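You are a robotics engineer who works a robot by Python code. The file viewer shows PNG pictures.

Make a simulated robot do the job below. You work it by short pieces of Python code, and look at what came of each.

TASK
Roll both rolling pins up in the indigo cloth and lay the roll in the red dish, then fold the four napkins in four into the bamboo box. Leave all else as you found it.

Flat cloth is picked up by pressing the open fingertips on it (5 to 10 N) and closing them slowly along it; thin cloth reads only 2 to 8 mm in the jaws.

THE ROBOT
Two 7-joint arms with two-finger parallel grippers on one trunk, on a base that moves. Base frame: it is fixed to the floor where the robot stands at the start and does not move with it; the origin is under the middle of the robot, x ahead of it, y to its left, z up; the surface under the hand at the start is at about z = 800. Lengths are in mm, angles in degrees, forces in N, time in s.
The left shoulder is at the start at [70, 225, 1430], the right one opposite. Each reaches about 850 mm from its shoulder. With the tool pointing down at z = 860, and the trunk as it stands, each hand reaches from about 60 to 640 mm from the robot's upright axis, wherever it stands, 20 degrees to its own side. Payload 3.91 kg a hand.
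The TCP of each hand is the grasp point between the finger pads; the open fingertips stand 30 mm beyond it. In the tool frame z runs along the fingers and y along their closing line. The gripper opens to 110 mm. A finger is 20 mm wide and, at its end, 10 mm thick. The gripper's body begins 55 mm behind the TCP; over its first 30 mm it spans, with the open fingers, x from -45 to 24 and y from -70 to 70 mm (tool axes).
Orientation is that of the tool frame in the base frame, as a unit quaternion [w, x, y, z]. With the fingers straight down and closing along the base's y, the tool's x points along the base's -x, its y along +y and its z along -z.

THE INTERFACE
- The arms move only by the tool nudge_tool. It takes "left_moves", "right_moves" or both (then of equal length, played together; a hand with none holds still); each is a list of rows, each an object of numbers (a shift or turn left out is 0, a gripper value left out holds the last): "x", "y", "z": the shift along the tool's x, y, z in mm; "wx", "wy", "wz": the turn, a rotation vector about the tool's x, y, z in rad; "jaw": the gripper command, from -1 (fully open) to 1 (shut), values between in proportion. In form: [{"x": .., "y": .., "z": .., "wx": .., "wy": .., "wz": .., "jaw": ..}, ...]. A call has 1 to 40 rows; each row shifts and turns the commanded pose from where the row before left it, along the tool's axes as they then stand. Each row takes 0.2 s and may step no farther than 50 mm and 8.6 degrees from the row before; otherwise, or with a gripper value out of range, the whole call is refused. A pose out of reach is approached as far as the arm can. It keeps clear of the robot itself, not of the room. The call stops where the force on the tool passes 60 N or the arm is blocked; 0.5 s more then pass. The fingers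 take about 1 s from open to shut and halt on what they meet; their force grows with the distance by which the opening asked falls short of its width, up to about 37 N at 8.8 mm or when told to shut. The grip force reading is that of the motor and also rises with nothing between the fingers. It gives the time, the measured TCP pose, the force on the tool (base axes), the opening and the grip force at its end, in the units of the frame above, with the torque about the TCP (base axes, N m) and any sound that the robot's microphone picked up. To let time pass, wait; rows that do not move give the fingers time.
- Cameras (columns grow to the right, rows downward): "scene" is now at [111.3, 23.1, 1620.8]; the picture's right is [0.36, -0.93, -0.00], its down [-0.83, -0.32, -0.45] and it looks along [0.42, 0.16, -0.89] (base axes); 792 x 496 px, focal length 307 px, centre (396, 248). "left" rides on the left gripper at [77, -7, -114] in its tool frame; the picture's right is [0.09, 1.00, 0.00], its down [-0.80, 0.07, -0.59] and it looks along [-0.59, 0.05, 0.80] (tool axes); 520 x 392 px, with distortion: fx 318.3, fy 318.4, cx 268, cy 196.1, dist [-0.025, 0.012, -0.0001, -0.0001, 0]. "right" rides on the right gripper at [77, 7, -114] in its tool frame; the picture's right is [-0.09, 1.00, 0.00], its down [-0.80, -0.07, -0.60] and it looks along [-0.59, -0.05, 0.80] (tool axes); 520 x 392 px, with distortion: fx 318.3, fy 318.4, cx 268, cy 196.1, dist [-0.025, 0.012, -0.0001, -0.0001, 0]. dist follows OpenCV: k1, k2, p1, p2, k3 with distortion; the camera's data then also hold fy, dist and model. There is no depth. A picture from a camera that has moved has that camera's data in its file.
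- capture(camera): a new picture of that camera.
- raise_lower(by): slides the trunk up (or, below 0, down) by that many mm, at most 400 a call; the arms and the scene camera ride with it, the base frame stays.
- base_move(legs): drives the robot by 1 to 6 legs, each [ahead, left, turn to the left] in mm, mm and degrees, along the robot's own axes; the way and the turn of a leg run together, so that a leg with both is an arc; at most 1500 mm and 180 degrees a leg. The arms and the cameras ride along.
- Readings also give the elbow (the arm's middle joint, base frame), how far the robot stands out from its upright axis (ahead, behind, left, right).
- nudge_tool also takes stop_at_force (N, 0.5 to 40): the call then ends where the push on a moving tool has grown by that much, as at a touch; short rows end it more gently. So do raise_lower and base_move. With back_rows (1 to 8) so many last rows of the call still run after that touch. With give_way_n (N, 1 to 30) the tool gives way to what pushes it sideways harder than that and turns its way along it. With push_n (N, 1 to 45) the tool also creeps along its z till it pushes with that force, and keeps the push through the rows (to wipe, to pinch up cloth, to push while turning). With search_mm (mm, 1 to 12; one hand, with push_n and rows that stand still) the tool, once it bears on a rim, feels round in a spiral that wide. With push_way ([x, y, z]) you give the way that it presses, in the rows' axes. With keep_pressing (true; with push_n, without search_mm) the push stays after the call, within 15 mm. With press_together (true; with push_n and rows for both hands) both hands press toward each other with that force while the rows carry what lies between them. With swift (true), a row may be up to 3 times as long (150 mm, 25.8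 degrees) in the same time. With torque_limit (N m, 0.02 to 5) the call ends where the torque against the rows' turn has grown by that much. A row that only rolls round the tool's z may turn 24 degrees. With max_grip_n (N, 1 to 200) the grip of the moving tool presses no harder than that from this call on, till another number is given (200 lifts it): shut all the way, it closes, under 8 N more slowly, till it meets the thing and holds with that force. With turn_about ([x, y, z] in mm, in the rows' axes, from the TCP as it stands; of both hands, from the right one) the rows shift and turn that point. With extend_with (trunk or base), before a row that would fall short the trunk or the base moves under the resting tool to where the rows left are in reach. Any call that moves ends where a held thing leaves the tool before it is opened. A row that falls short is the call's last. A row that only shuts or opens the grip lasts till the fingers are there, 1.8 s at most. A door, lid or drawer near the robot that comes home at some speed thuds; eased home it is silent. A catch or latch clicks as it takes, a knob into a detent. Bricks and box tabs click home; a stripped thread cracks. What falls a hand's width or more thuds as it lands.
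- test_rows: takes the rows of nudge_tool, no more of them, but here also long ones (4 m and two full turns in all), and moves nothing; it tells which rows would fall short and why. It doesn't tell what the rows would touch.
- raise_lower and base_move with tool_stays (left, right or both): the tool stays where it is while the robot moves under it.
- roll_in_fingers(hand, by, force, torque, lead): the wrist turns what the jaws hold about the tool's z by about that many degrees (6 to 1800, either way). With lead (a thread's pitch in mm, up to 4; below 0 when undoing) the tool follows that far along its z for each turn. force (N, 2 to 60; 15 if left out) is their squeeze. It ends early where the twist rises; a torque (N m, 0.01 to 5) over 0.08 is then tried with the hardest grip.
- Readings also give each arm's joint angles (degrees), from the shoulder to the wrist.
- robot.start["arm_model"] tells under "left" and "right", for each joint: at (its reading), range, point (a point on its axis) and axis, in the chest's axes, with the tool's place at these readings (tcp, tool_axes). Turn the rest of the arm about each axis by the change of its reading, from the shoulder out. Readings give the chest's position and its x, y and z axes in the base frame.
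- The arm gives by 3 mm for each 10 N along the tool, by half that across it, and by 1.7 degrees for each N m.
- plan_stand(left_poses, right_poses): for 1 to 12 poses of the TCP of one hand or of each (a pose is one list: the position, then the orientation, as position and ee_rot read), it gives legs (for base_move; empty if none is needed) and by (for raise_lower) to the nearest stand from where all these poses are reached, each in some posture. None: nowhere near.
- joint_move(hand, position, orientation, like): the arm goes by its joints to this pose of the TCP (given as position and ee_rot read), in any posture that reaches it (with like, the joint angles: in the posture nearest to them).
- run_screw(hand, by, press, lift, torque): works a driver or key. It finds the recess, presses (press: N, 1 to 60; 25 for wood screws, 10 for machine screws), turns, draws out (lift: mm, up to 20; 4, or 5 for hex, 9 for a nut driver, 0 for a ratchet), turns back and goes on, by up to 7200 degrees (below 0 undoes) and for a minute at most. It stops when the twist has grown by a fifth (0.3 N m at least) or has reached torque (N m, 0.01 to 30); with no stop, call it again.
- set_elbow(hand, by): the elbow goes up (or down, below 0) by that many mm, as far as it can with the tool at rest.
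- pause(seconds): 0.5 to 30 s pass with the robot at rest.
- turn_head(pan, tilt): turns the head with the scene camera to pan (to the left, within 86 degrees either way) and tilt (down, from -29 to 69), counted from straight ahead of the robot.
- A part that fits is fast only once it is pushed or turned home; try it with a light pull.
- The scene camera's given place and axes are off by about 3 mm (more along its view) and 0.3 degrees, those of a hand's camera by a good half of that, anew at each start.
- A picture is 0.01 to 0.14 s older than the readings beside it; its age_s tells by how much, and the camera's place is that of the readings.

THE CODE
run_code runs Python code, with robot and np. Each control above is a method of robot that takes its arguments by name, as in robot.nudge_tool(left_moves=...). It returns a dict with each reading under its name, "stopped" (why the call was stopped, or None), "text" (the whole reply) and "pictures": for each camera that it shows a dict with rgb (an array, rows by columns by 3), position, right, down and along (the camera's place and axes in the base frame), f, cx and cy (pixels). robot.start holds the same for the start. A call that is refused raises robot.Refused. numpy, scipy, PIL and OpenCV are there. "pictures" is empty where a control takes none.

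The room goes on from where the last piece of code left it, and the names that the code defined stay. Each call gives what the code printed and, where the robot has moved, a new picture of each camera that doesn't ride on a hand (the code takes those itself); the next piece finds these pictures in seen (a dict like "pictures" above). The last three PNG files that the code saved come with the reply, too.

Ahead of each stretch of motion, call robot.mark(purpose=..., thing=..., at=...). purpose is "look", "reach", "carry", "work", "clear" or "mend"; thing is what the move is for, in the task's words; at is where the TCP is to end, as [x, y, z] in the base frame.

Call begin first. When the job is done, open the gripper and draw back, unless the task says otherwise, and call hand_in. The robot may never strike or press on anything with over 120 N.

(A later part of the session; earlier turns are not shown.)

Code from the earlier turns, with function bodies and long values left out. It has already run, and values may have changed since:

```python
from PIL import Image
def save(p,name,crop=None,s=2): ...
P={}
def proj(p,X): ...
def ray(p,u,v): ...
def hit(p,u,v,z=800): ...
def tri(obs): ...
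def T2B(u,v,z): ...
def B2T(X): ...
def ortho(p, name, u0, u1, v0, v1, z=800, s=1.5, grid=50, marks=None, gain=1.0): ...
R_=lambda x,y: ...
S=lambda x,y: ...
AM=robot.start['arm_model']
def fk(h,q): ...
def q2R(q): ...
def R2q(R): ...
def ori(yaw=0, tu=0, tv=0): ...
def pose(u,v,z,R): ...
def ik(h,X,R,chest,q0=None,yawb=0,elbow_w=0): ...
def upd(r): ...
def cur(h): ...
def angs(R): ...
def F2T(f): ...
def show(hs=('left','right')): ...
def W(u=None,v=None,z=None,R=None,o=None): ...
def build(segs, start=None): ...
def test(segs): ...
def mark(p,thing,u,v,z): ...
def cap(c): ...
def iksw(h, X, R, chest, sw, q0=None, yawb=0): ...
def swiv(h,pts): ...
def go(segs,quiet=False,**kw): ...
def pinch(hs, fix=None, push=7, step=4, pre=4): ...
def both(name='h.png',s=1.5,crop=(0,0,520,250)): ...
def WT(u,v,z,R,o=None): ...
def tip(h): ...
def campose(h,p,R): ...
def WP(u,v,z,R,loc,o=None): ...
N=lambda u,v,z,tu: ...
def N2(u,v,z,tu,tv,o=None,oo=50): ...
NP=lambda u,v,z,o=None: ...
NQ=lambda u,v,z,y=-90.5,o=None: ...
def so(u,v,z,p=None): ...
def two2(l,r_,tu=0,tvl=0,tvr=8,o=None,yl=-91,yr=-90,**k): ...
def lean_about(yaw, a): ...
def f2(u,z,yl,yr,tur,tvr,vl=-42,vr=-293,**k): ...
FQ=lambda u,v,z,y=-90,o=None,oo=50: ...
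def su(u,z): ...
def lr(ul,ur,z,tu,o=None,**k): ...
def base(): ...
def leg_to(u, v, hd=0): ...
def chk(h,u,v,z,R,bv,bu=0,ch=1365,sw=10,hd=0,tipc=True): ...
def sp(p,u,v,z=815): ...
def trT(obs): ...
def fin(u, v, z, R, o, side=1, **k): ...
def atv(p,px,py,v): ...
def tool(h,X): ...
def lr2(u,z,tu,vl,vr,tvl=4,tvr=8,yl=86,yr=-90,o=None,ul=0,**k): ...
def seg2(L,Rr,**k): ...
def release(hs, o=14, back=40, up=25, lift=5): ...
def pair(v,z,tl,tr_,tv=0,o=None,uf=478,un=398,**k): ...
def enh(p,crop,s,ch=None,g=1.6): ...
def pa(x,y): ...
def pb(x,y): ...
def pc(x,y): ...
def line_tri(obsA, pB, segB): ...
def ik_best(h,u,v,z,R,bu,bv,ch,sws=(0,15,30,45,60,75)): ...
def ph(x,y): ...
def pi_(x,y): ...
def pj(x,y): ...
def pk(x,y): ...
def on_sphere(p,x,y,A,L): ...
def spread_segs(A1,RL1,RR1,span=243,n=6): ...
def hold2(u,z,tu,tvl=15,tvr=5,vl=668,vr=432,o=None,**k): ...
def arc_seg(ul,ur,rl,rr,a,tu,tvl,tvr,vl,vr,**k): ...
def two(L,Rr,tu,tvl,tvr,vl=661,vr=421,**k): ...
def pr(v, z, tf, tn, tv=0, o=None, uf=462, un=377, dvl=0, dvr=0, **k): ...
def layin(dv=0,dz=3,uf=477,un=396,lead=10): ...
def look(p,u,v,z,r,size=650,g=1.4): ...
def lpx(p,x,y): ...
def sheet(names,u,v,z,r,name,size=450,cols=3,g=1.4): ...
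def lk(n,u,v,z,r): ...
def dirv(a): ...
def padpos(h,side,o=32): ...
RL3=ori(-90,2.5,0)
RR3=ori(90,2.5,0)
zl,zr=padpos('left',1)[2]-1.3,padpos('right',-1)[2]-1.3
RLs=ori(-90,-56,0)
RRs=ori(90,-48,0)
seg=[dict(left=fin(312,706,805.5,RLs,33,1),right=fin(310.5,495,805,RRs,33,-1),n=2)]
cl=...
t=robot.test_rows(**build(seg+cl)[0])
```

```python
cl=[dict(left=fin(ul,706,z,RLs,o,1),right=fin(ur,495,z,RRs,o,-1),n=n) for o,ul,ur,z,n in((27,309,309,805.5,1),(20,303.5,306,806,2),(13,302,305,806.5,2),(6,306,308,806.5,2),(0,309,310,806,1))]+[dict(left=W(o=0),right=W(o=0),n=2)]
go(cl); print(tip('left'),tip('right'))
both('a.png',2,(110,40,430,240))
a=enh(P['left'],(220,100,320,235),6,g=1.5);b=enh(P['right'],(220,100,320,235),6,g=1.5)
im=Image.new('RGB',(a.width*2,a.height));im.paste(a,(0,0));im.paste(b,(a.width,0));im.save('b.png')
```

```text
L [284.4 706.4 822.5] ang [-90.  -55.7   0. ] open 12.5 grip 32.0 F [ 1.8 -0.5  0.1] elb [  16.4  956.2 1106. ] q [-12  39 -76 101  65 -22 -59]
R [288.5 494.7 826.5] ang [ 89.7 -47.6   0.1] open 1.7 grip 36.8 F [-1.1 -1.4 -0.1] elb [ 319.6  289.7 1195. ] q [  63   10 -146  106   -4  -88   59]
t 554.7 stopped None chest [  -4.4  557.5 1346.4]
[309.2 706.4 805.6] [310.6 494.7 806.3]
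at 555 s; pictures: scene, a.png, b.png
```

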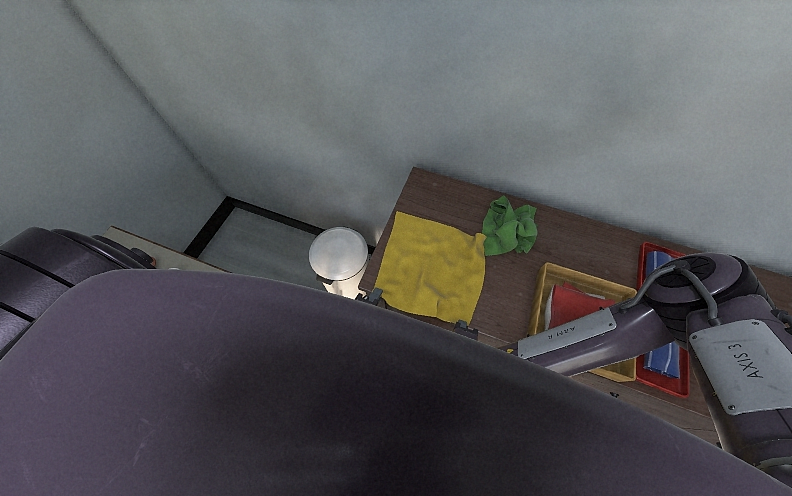

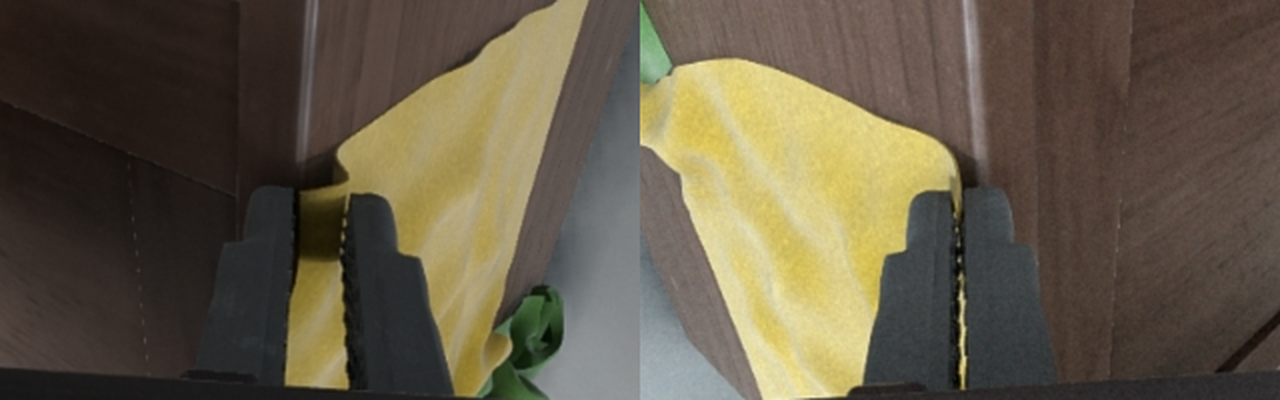

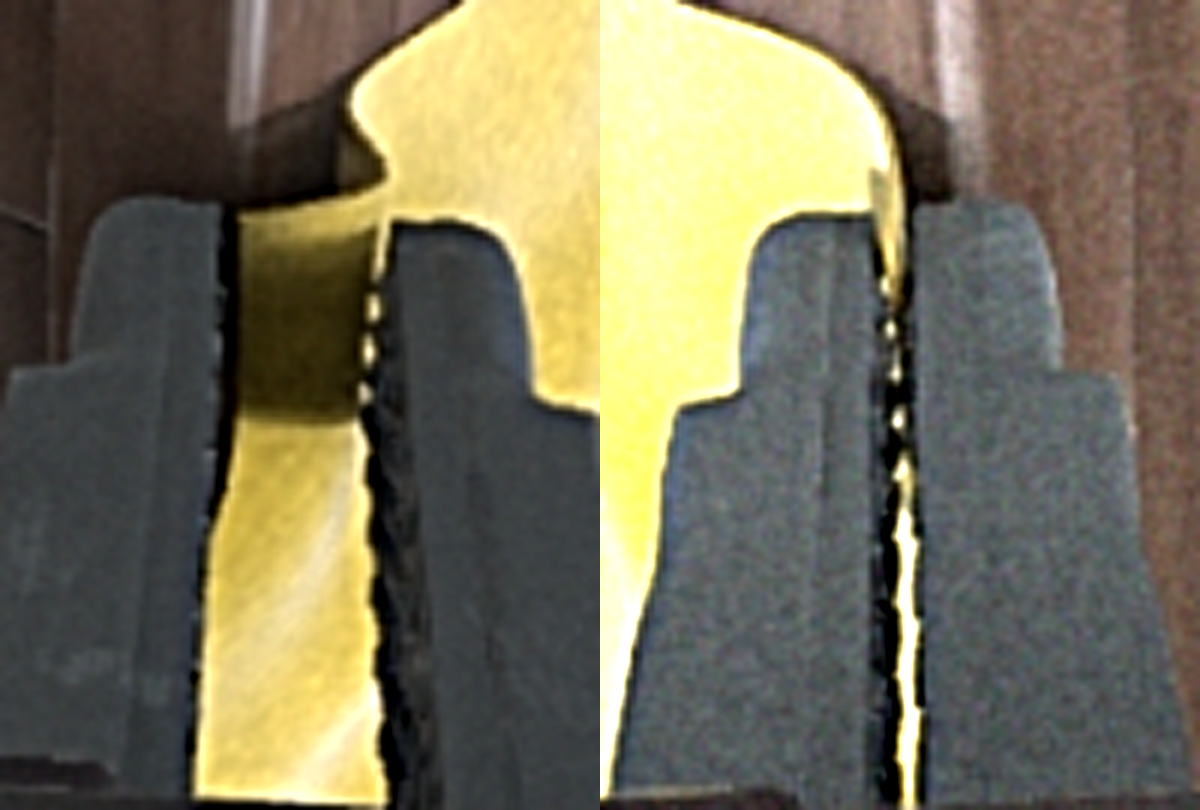

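```python
lo=padpos('left',-1,12.5); print(lo)
mark('mend','yellow napkin, left corner',284,706,824)
go([dict(left=fin(lo[0]-0.5,706,lo[2],RLs,20,-1),n=2),dict(left=fin(lo[0]-1,706,lo[2],RLs,28,-1),n=2)])
cap('left'); enh(P['left'],(200,70,360,235),7,g=1.5).save('b.png')
```

```text
[305.7 706.4 800.4]
L [287.9 705.9 829.1] ang [-90.  -56.   -0.2] open 28.4 grip 0.0 F [ 1.6 -0.7  1.8] elb [  17.7  958.  1107. ] q [-12  40 -76 102  65 -22 -60]
t 555.8 stopped None chest [  -4.4  557.5 1346.4]
at 556 s; pictures: scene, b.png
```

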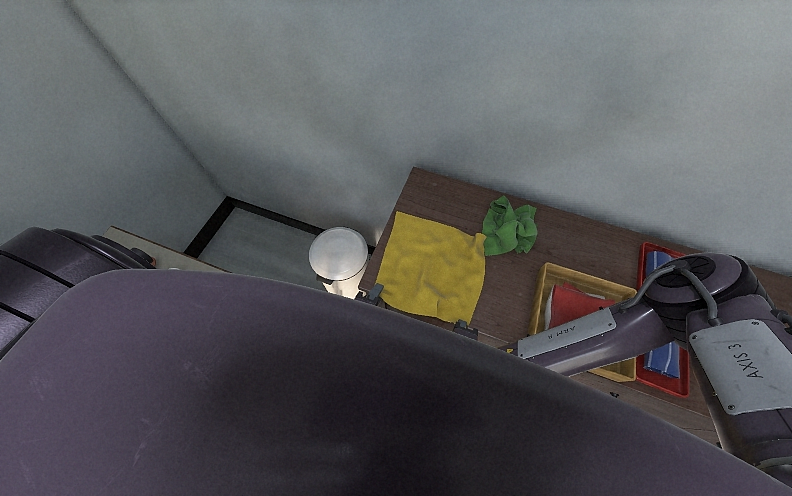

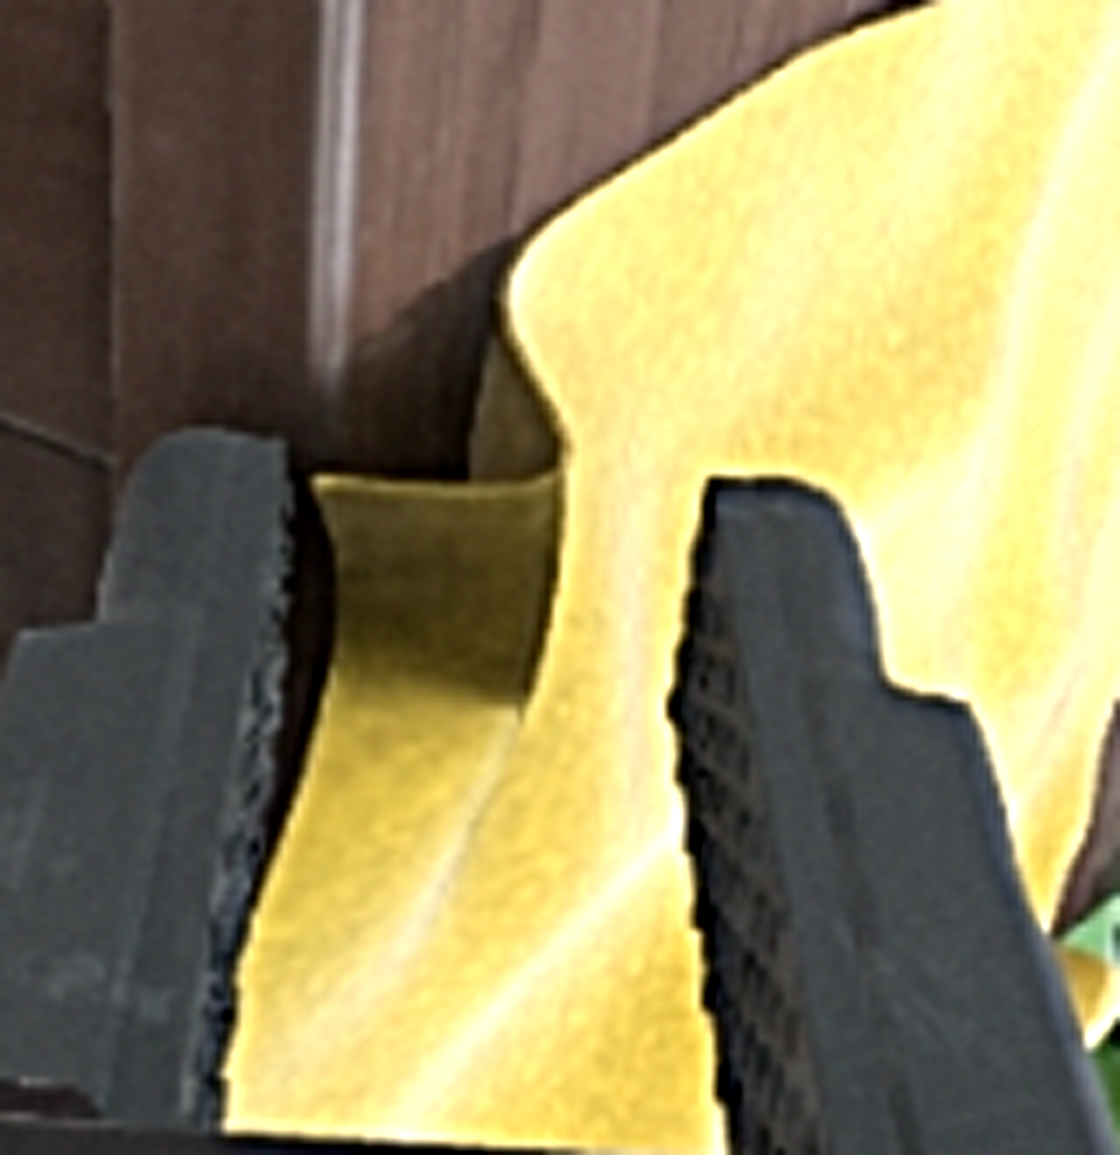

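```python
p=P['left']
for nm,(x,y),vs in (('tip',(312,478),(711,713,715,717)),('apex',(562,462),(713,715,717,719,721)),('apex in',(522,712),(696,699,702,705)),('side',(508,290),(718,721,724,727))):
    print(nm,[atv(p,200+x/7,70+y/7,v).tolist() for v in vs])
ps=cap('scene'); enh(ps,(355,262,415,312),18,g=1.6).save('a.png')
print([np.round((proj(ps,T2B(*X))-[355,262])*18) for X in ((304,714,803),(314,716,818),(330,720,802))])
```

```text
tip [[305.9, 711.0, 802.0], [302.7, 713.0, 804.4], [299.4, 715.0, 806.8], [296.2, 717.0, 809.1]]
apex [[317.1, 713.0, 815.7], [313.4, 715.0, 817.8], [309.8, 717.0, 819.8], [306.1, 719.0, 821.9], [302.4, 721.0, 823.9]]
apex in [[310.9, 696.0, 818.3], [306.7, 699.0, 820.7], [302.5, 702.0, 823.1], [298.3, 705.0, 825.5]]
side [[330.3, 718.0, 801.8], [323.8, 721.0, 805.8], [317.2, 724.0, 809.8], [310.7, 727.0, 813.7]]
[array([356., 608.]), array([364., 503.]), array([389., 428.])]
at 556 s; pictures: a.png
```

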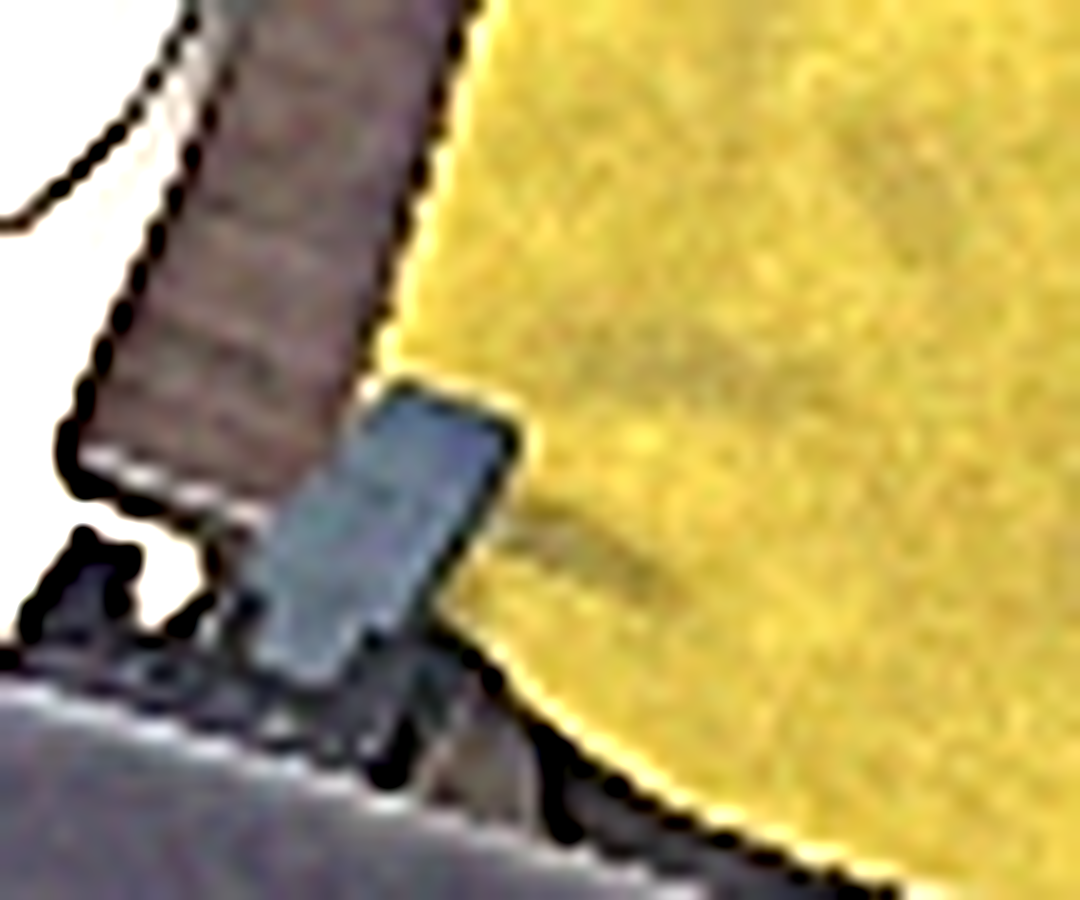

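```python
RLs=ori(-90,-47,0)
seg=[dict(left=fin(314.5,705,817.5,ori(-90,-56,0),22,1),n=2),dict(left=fin(316,705,809,ori(-90,-52,0),30,1),n=2),dict(left=fin(317,705,801.2,RLs,30,1),n=3)]
t=robot.test_rows(**build(seg)[0]); print(t['text'][:300])
go(seg); print(padpos('left',1,30))
cap('left'); enh(P['left'],(200,70,360,235),7,g=1.5).save('b.png')
```

```text
every row is in reach
L [284.7 705.5 810.8] ang [-90.  -47.5  -0. ] open 29.7 grip 0.4 F [ 1.7 -2.   2.5] elb [  21.5  962.4 1110. ] q [-11  41 -74 104  58 -31 -58]
t 557.5 stopped None chest [  -4.3  557.6 1346.4]
[317.  705.5 801.6]
at 558 s; pictures: scene, b.png
```

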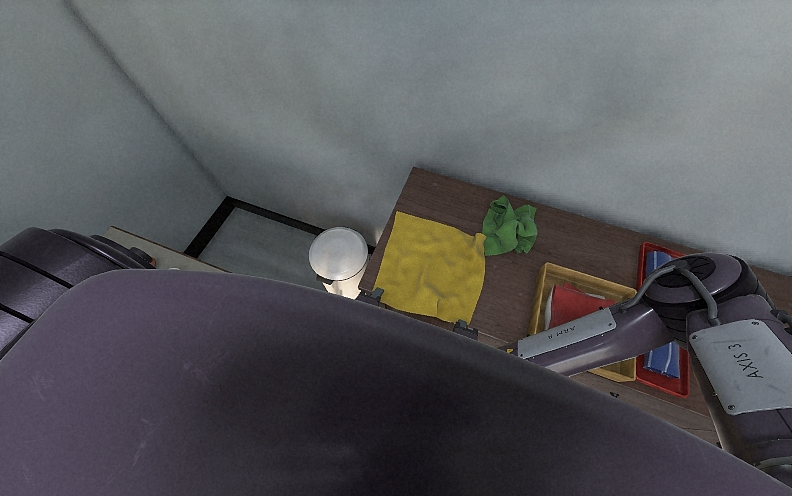

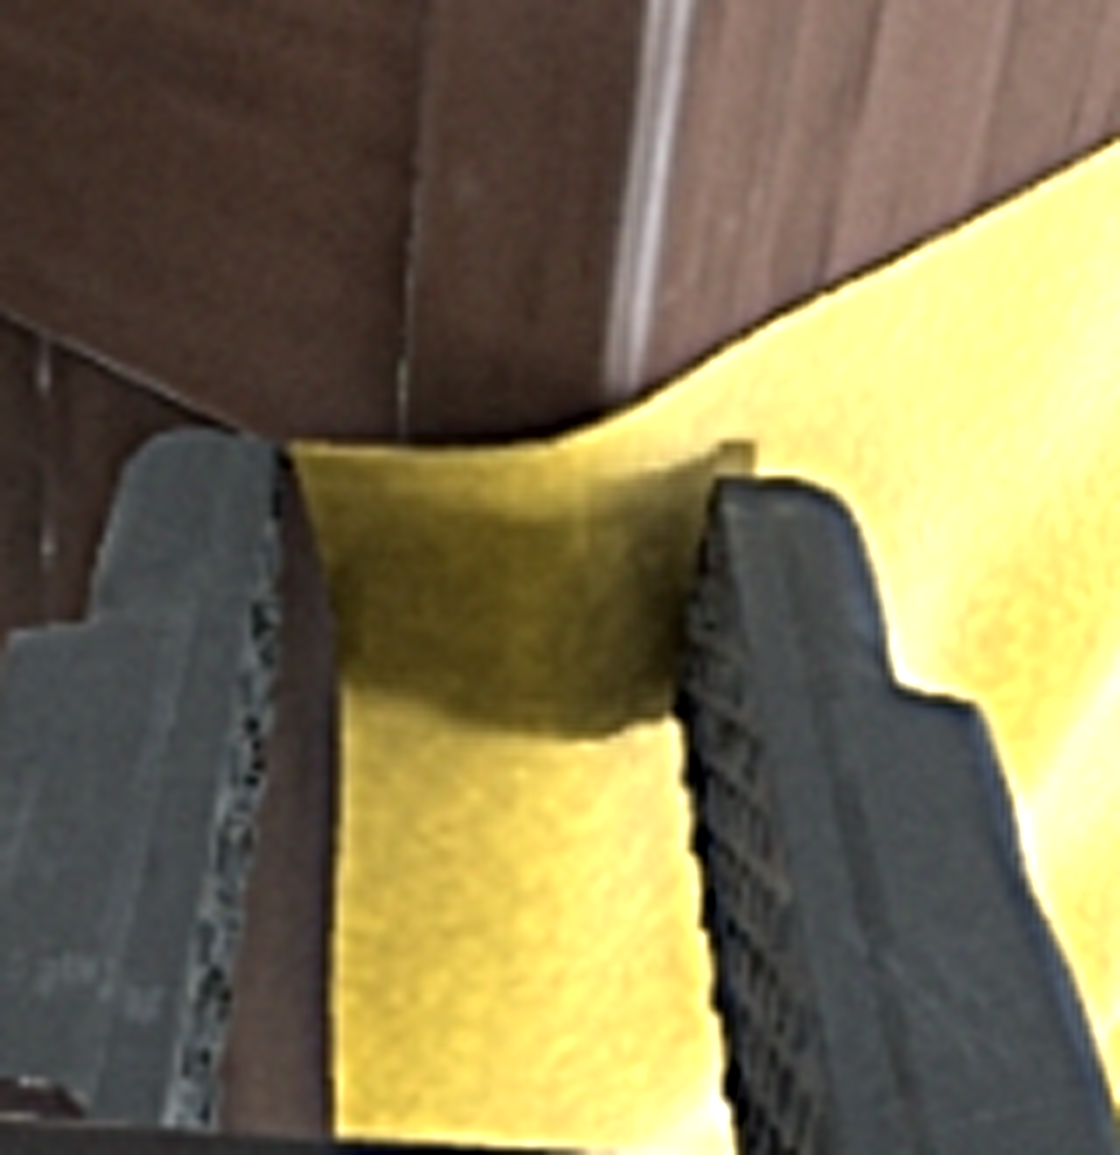

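```python
seg=[dict(left=fin(318,705.5,800.4,ori(-90,-44,0),31,1),n=1),dict(left=fin(325.5,705.5,800.4,ori(-90,-38,0),31,1),n=3)]
go(seg); print(padpos('left',1,30),padpos('left',-1,30))
cap('left'); enh(P['left'],(200,70,360,235),7,g=1.5).save('b.png')
```

```text
L [294.8 705.1 815.7] ang [-90.3 -38.1  -0.1] open 29.7 grip 0.7 F [ 1.8 -0.9  3.1] elb [  36.9  976.1 1118. ] q [ -8  44 -71 110  47 -44 -54]
t 558.8 stopped None chest [  -4.5  557.6 1346.3]
[325.1 705.1 801.4] [301.5 705.2 782.8]
at 559 s; pictures: scene, b.png
```

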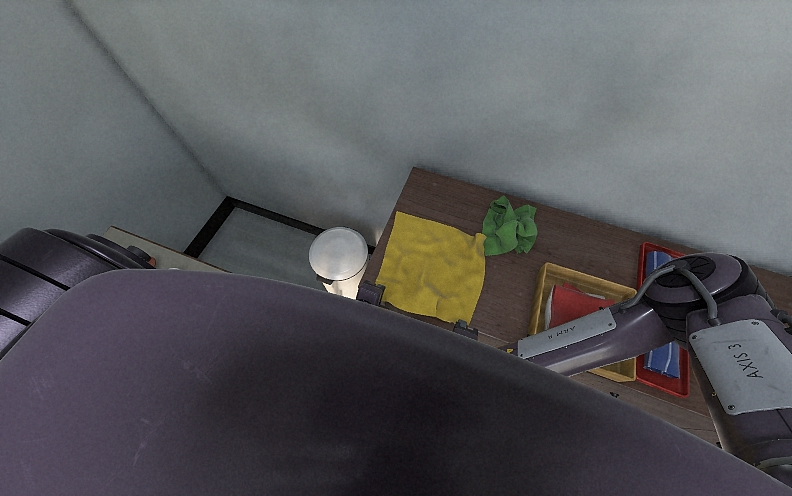

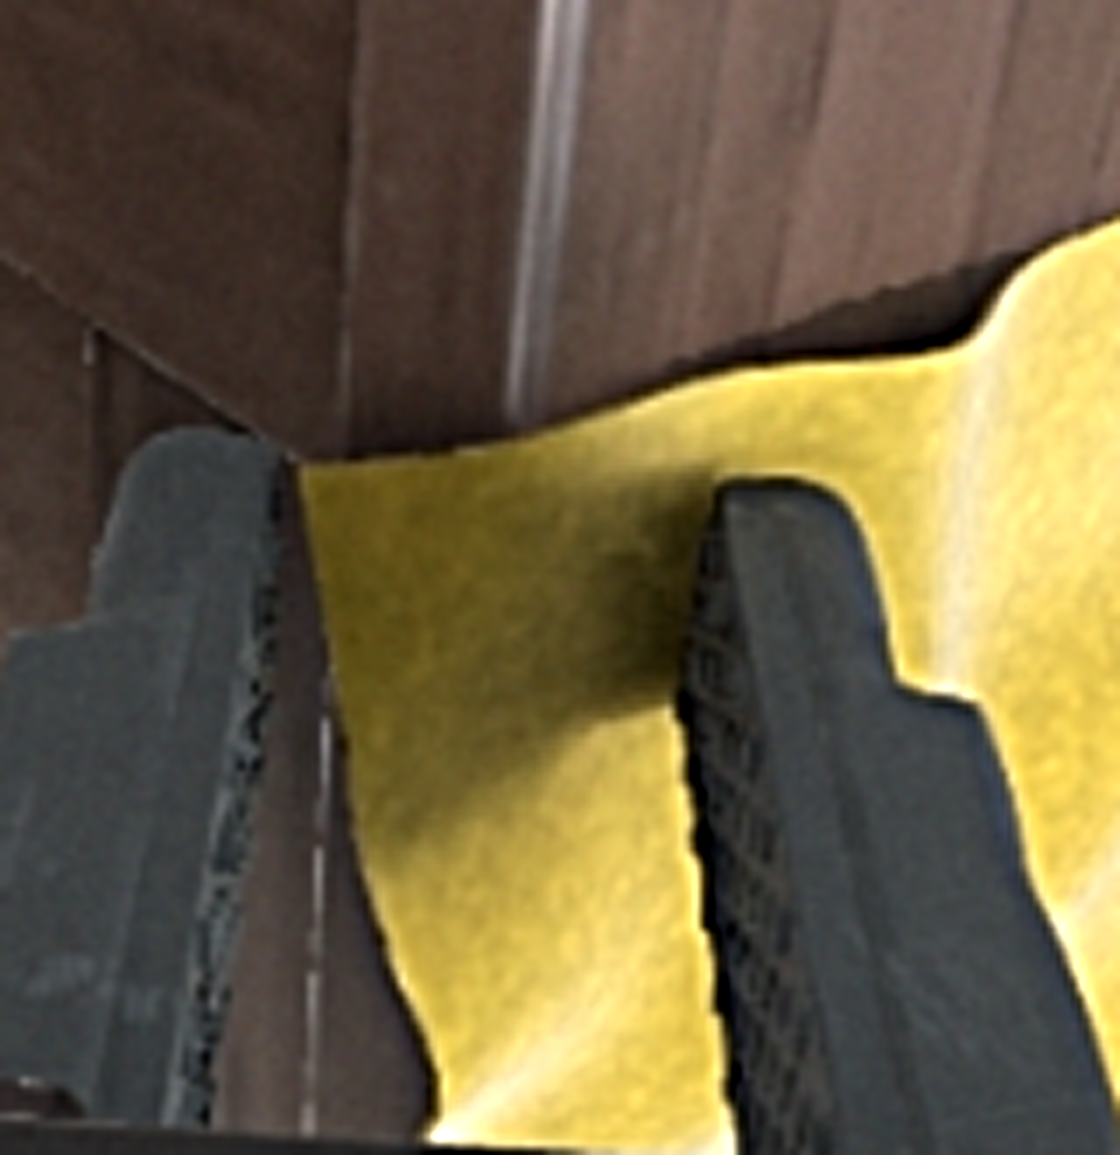

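```python
print([atv(P['left'],200+302/7,70+467/7,v).tolist() for v in (711,713,715)])
seg=[dict(left=fin(u,705.5,z,ori(-90,a,0),o,-1),n=n) for u,z,a,o,n in((305,787,-38,25,2),(305.5,795,-41,21,2),(306,802.5,-44,13,2),(307.5,804,-45,0,2))]+[dict(left=W(o=0),n=2)]
go(seg); print(tip('left'))
cap('left'); enh(P['left'],(200,70,360,235),7,g=1.5).save('b.png')
```

```text
[[303.5, 711.0, 783.8], [301.1, 713.0, 787.1], [298.7, 715.0, 790.5]]
L [287.7 705.6 826.4] ang [-89.6 -44.9   0.1] open 1.7 grip 37.2 F [ 4.6 -1.3  7.9] elb [  27.1  971.6 1116. ] q [-10  43 -74 109  57 -36 -58]
t 560.9 stopped None chest [  -4.7  557.2 1346.4]
[308.9 705.5 805.2]
at 561 s; pictures: scene, b.png
```

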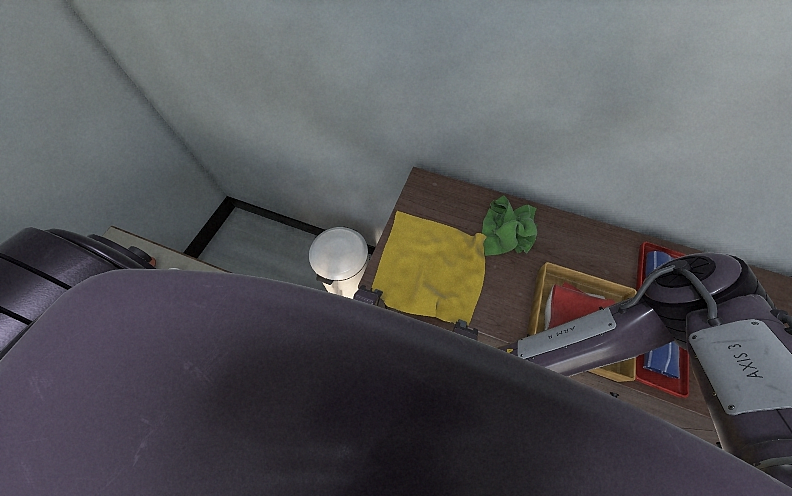

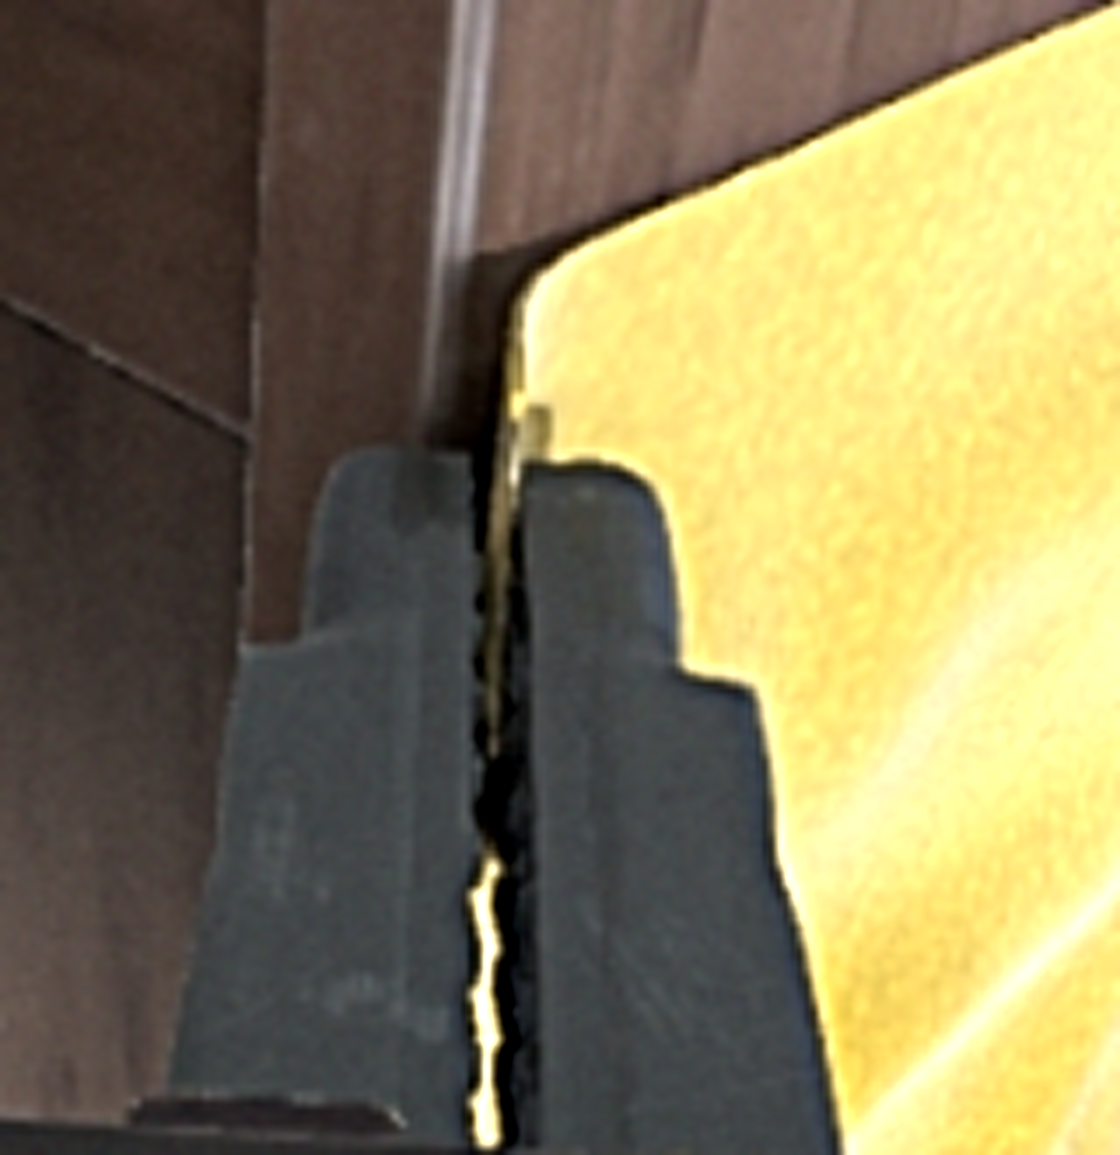

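```python
def h2(u,z,tu,vl,vr,tvl=15,tvr=-20,dz=0,du=0,ur=None,**k):
    return dict(left=WT(u+du,vl,z+dz,ori(-90,tu,tvl)),right=WT((u if ur is None else ur)+du,vr,z+dz,ori(90,tu,tvr)),**k)
for du in (0,20,35):
    up=[h2(306,830,-44,708,491,3,-3,s=25),h2(300,900,-38,708,472,10,-12,s=35),h2(294,980,-26,684,434,s=35,du=du)]
    k=dict(dz=-92,du=du)
    lay=[h2(288,1070,-24,675,425,**k),h2(288,1025,-24,675,425,**k),h2(305,985,-24,675,425,**k),h2(360,930,-30,675,425,**k),h2(440,905,-37,675,425,**k),h2(530,896,-40,675,425,**k)]
    t=robot.test_rows(**build(up+lay)[0]); print(du,len(build(up+lay)[0]['left_moves']),t['text'][:700])
```

```text
0 21 left hand would fall short: row 8 (row 8: joint 4 at its end (1 is at the shoulder); short by 30.0 mm and 4.0 degrees; another posture of the arm reaches the last pose; with extend_with the robot looks for a place from which the rows are in reach)
right hand would fall short: row 5, 6, 7, 8, 9, 10, 11, 12, 13, 14, 15, 16, 17, 18, 19, 20, 21 (row 5: joint 3 at its end (1 is at the shoulder); short by 5.0 mm and 1.0 degrees; another posture of the arm reaches the last pose; with extend_with the robot looks for a place from which the rows are in reach)
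20 21 right hand would fall short: row 5, 6, 7, 8, 9, 10, 11, 12, 13, 14, 15, 16, 17, 18, 19, 20, 21 (row 5: joint 3 at its end (1 is at the shoulder); short by 5.0 mm and 1.0 degrees; another posture of the arm reaches the last pose; with extend_with the robot looks for a place from which the rows are in reach)
35 21 right hand would fall short: row 5, 6, 7, 8, 9, 10, 11, 12, 13, 14, 15, 16, 17, 18, 19, 20, 21 (row 5: joint 3 at its end (1 is at the shoulder); short by 5.0 mm and 1.0 degrees; another posture of the arm reaches the last pose; with extend_with the robot looks for a place from which the rows are in reach)
at 561 s; pictures: scene
```

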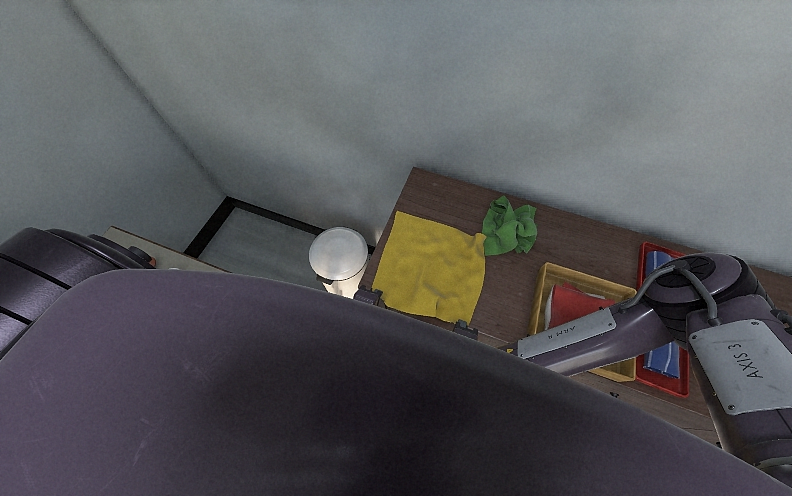

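```python
for du,tu,tvr in ((35,-24,-20),(35,-18,-15),(55,-24,-20),(55,-18,-12),(35,-12,-20)):
    k=dict(dz=-92,du=du)
    up=[h2(306,825,-44,708,491,3,-3,s=25),h2(294,970,(tu-44)/2,700,460,10,tvr/2,s=35,**k),h2(290,1030,tu,682,432,15,tvr,s=35,**k)]
    lay=[h2(288,1070,tu,675,425,15,tvr,**k),h2(288,1025,tu,675,425,15,tvr,**k),h2(305,985,tu,675,425,15,tvr,**k),h2(360,930,-28,675,425,15,tvr,**k),h2(440,905,-37,675,425,15,tvr,**k),h2(530,896,-40,675,425,15,tvr,**k),
         h2(450,915,-40,675,425,15,tvr,**k),h2(400,866,-42,675,425,15,tvr,**k),h2(355,815,-45,675,425,15,tvr,**k)]
    t=robot.test_rows(**build(up+lay)[0]); print(du,tu,tvr,len(build(up+lay)[0]['left_moves']),t['text'][:500])
print(AM['right']['range'])
```

```text
35 -24 -20 27 right hand would fall short: row 3, 4, 5 (row 3: joint 3 at its end (1 is at the shoulder); short by 4.0 mm and 1.0 degrees; another posture of the arm reaches the last pose; with extend_with the robot looks for a place from which the rows are in reach)
35 -18 -15 27 every row is in reach
55 -24 -20 27 every row is in reach
55 -18 -12 27 every row is in reach
35 -12 -20 28 every row is in reach
[[-66.0, 170.0], [-23.0, 147.0], [-147.0, 147.0], [2.0, 144.0], [-84.0, 84.0], [-115.0, 115.0], [-172.0, 172.0]]
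at 561 s; pictures: scene
```

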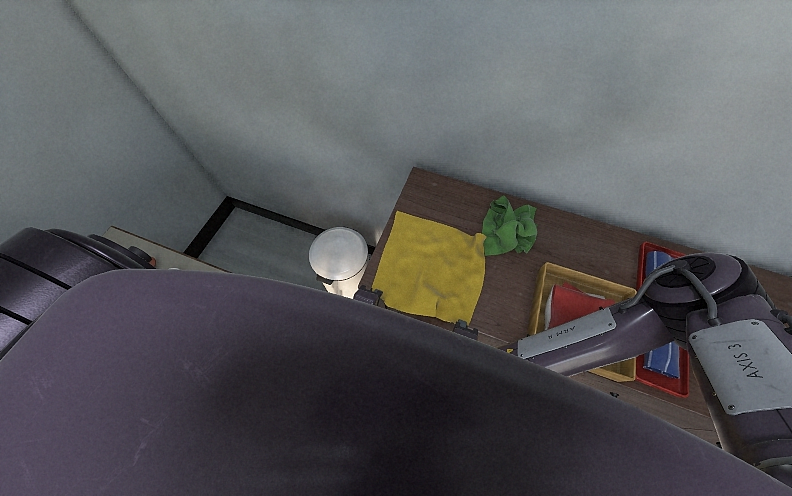

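```python
def plan_hang(du,tu,tvr,dz=-92,tuf=-45):
    k=dict(dz=dz,du=du)
    up=[h2(304,945,-30,706,475,6,-3,s=35,**k),h2(298,1010,tu-4,692,444,13,tvr*0.8,s=35,**k)]
    lay=[h2(290,1072,tu,675,425,15,tvr,**k),h2(290,1025,tu,675,425,15,tvr,**k),h2(305,985,tu,675,425,15,tvr,**k),h2(360,930,-24,675,425,15,tvr,**k),h2(440,905,-35,675,425,15,tvr,**k),h2(530,896,-40,675,425,15,tvr,**k),
         h2(450,915,-40,675,425,15,tvr,**k),h2(400,866,-42,675,425,15,tvr,**k),h2(355,815,tuf,675,425,15,tvr,**k),h2(335,870,tuf,682,418,15,tvr,**k)]
    return up+lay
for du,tu,tvr in ((0,-14,-15),(0,-10,-18),(0,-5,-18)):
    sg=plan_hang(du,tu,tvr)
    t=robot.test_rows(**build(sg)[0]); print(du,tu,tvr,len(build(sg)[0]['left_moves']),t['text'][:600])
```

```text
0 -14 -15 29 every row is in reach
0 -10 -18 29 every row is in reach
0 -5 -18 30 every row is in reach
at 561 s; pictures: scene
```

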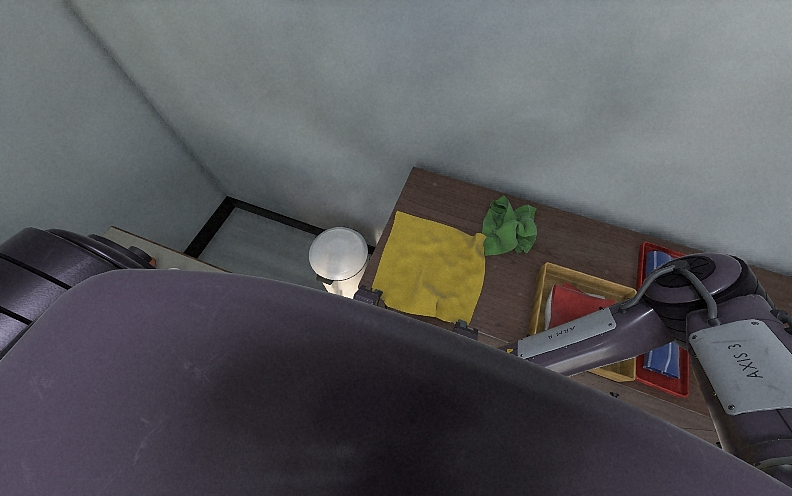

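```python
mark('carry','yellow napkin',285,550,1100)
r=upd(robot.raise_lower(by=92)); show()
sg=plan_hang(0,-12,-18,dz=0)
t=robot.test_rows(**build(sg)[0]); print(t['text'][:600])
if 'short' not in t['text']:
    go(sg[:3]); print(tip('left'),tip('right'))
    both('a.png',1.3,(0,0,520,300))
```

```text
L [286.7 705.6 915.1] ang [-89.7 -44.3   0.1] open 1.7 grip 36.9 F [ 1.7 -1.4  0.9] elb [  28.   971.5 1208. ] q [-10  43 -74 108  56 -37 -58]
R [288.4 495.3 918.4] ang [ 89.7 -47.6   0.1] open 1.7 grip 36.9 F [-0.8 -0.2 -1.5] elb [ 319.6  289.7 1287. ] q [  63   10 -146  106   -4  -88   58]
t 562.6 stopped None chest [  -4.   557.7 1438.2]
every row is in reach
L [ 282.6  681.8 1101.7] ang [-90.1 -12.9  15.2] open 1.7 grip 37.0 F [ 1.5 -6.6 -0.3] elb [ 157.2 1023.1 1286. ] q [ 28  56 -50 142 -83 -38  66]
R [ 282.7  416.5 1100.8] ang [ 90.3 -12.6 -18.5] open 1.7 grip 36.7 F [ 1.6  4.9 -0.6] elb [ 172.1   53.6 1405. ] q [  75   72 -103  144  -53  -28   59]
t 564.9 stopped None chest [  -3.3  556.6 1438.6]
[ 289.1  674.1 1073.4] [ 288.9  425.8 1073. ]
at 566 s; pictures: scene, a.png
```

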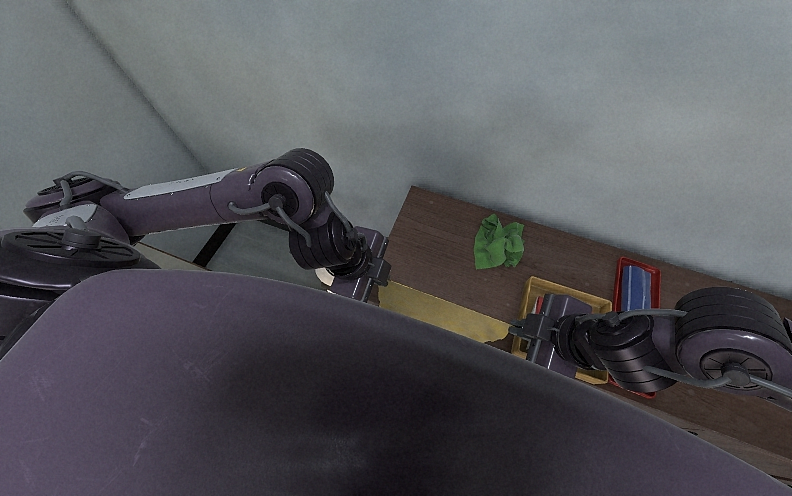

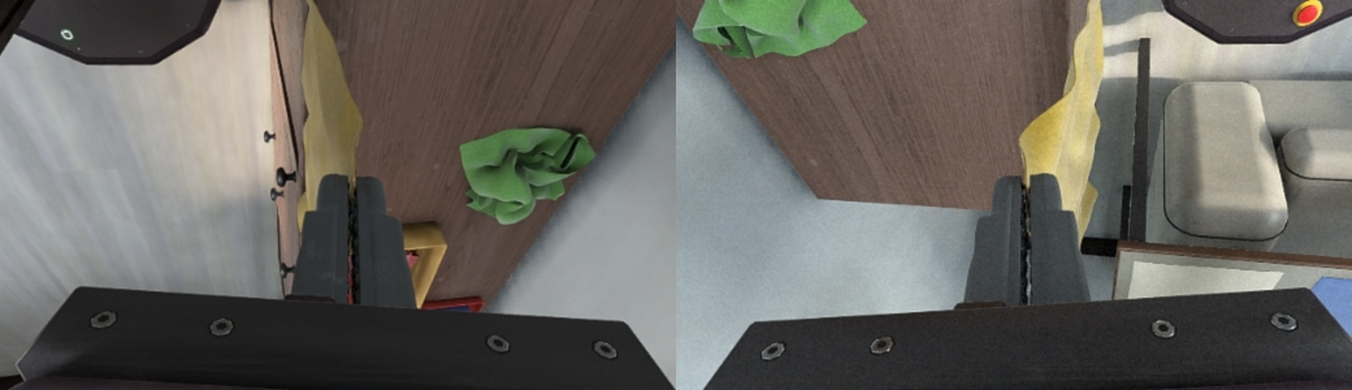

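```python
vl,vr=671,430
mark('work','yellow napkin',510,550,920)
seg=[h2(291,1025,-12,vl,vr,15,-18,s=28),h2(306,985,-13,vl,vr,15,-18,s=25),h2(360,930,-24,vl,vr,15,-18,s=28),h2(440,905,-34,vl,vr,15,-18,s=28),h2(520,896,-38,vl,vr,15,-18,s=25)]
t=robot.test_rows(**build(seg)[0]); print(t['text'][:300])
if 'short' not in t['text']:
    go(seg); print(tip('left'),tip('right'))
    both('a.png',1.3,(0,0,520,300))
    ortho(cap('scene'),'b.png',280,620,350,770,z=802,s=3,gain=1.4)
```

```text
every row is in reach
L [500.8 677.7 916.2] ang [-90.  -38.3  17.6] open 1.7 grip 37.3 F [ 1.  -1.   0.7] elb [ 162.2  961.4 1219. ] q [ 22  40 -65  90  -6 -34 -10]
R [502.7 418.  917.5] ang [ 90.  -39.2 -20.7] open 1.7 grip 36.9 F [-0.5  1.1 -0.9] elb [ 242.2  134.2 1299. ] q [  54   45 -108   90    3  -28   17]
t 570.7 stopped None chest [  -1.6  556.5 1438.6]
[518.8 670.5 893.3] [520.9 426.4 895.2]
at 571 s; pictures: scene, a.png, b.png
```

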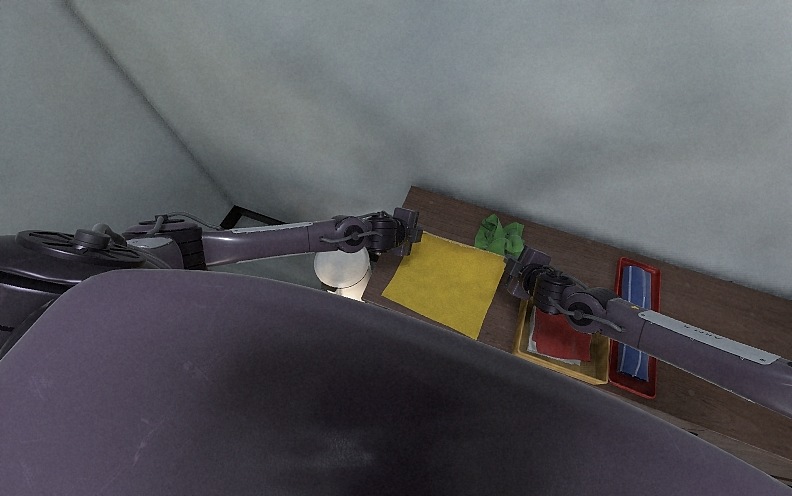

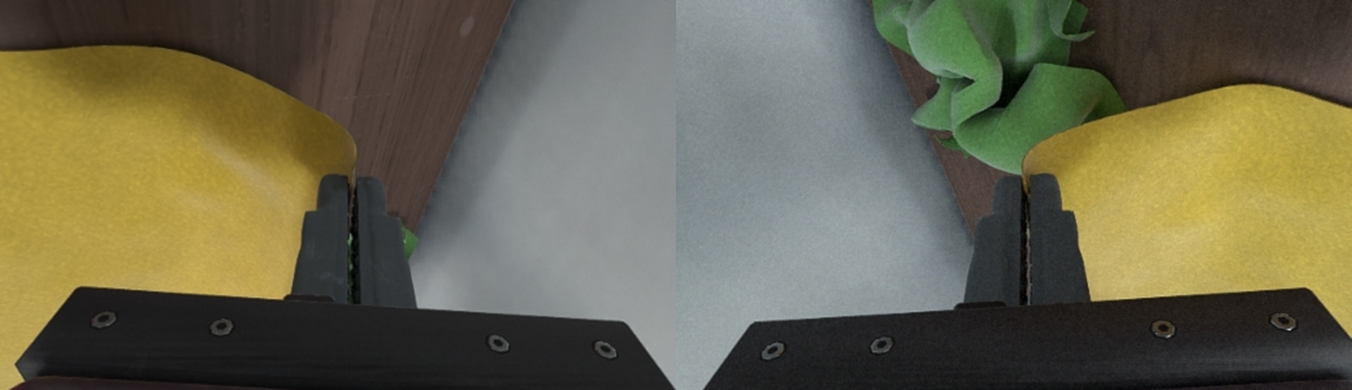

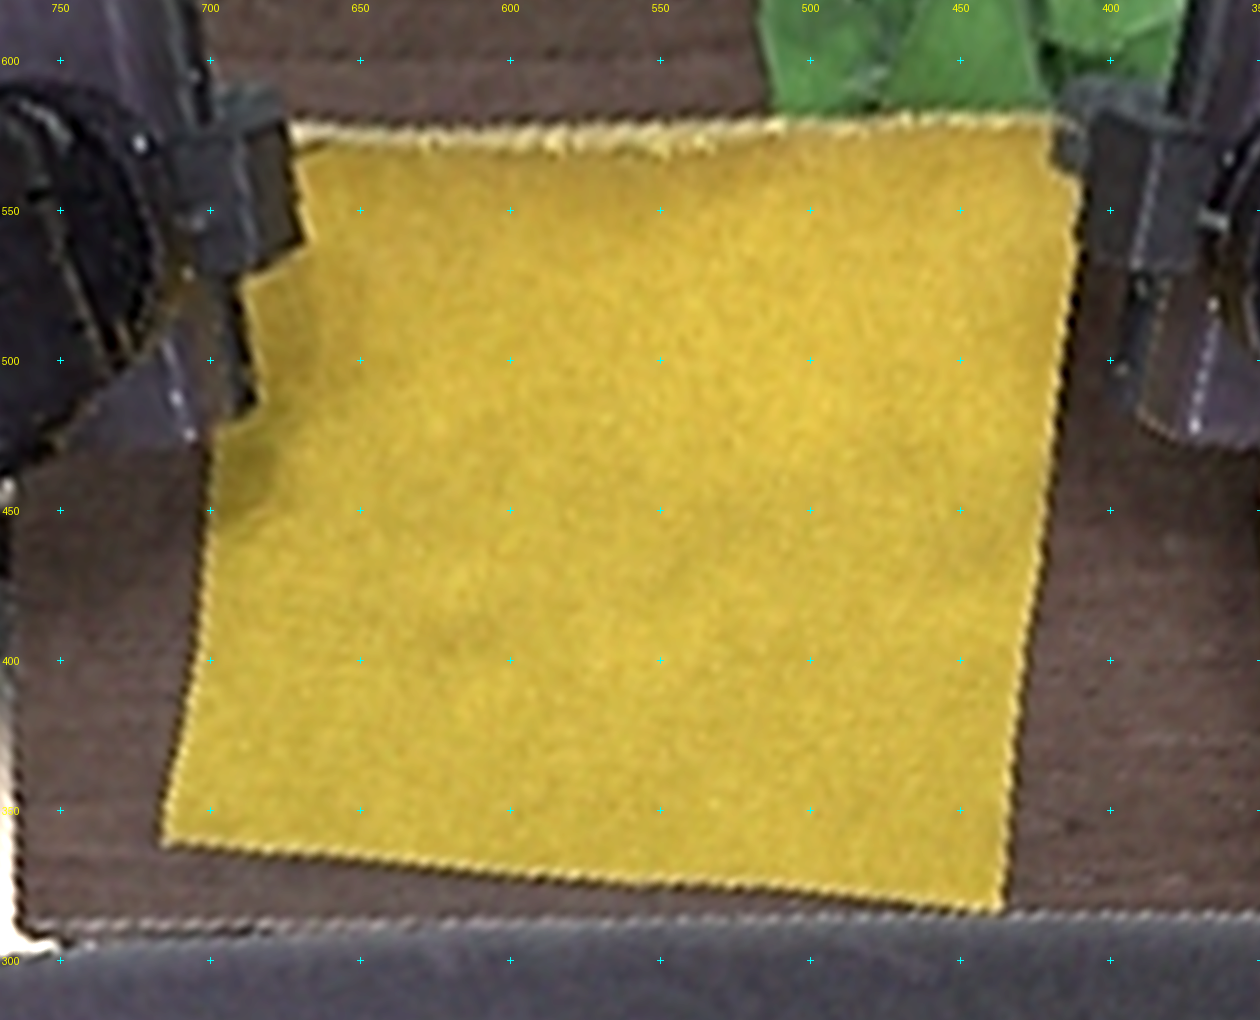

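```python
go([h2(524,895,-38,678,437,15,-18,ur=546,s=10)]); print(tip('left'),tip('right'))
ortho(cap('scene'),'b.png',280,620,350,770,z=802,s=3,gain=1.4)
```

```text
L [504.8 684.9 918.3] ang [-90.  -39.1  18. ] open 1.7 grip 36.8 F [ 1.3 -1.3  0.3] elb [ 161.9  965.5 1222. ] q [ 22  41 -65  90  -6 -32 -10]
R [527.5 428.7 917.1] ang [ 89.7 -39.  -21.2] open 1.7 grip 37.0 F [-0.5 -0.3 -1.5] elb [ 255.8  149.2 1297. ] q [  55   41 -107   85    0  -26   20]
t 572.5 stopped None chest [  -1.8  556.7 1438.2]
[523.2 677.6 895.7] [545.6 437.3 894.8]
at 573 s; pictures: scene, b.png
```

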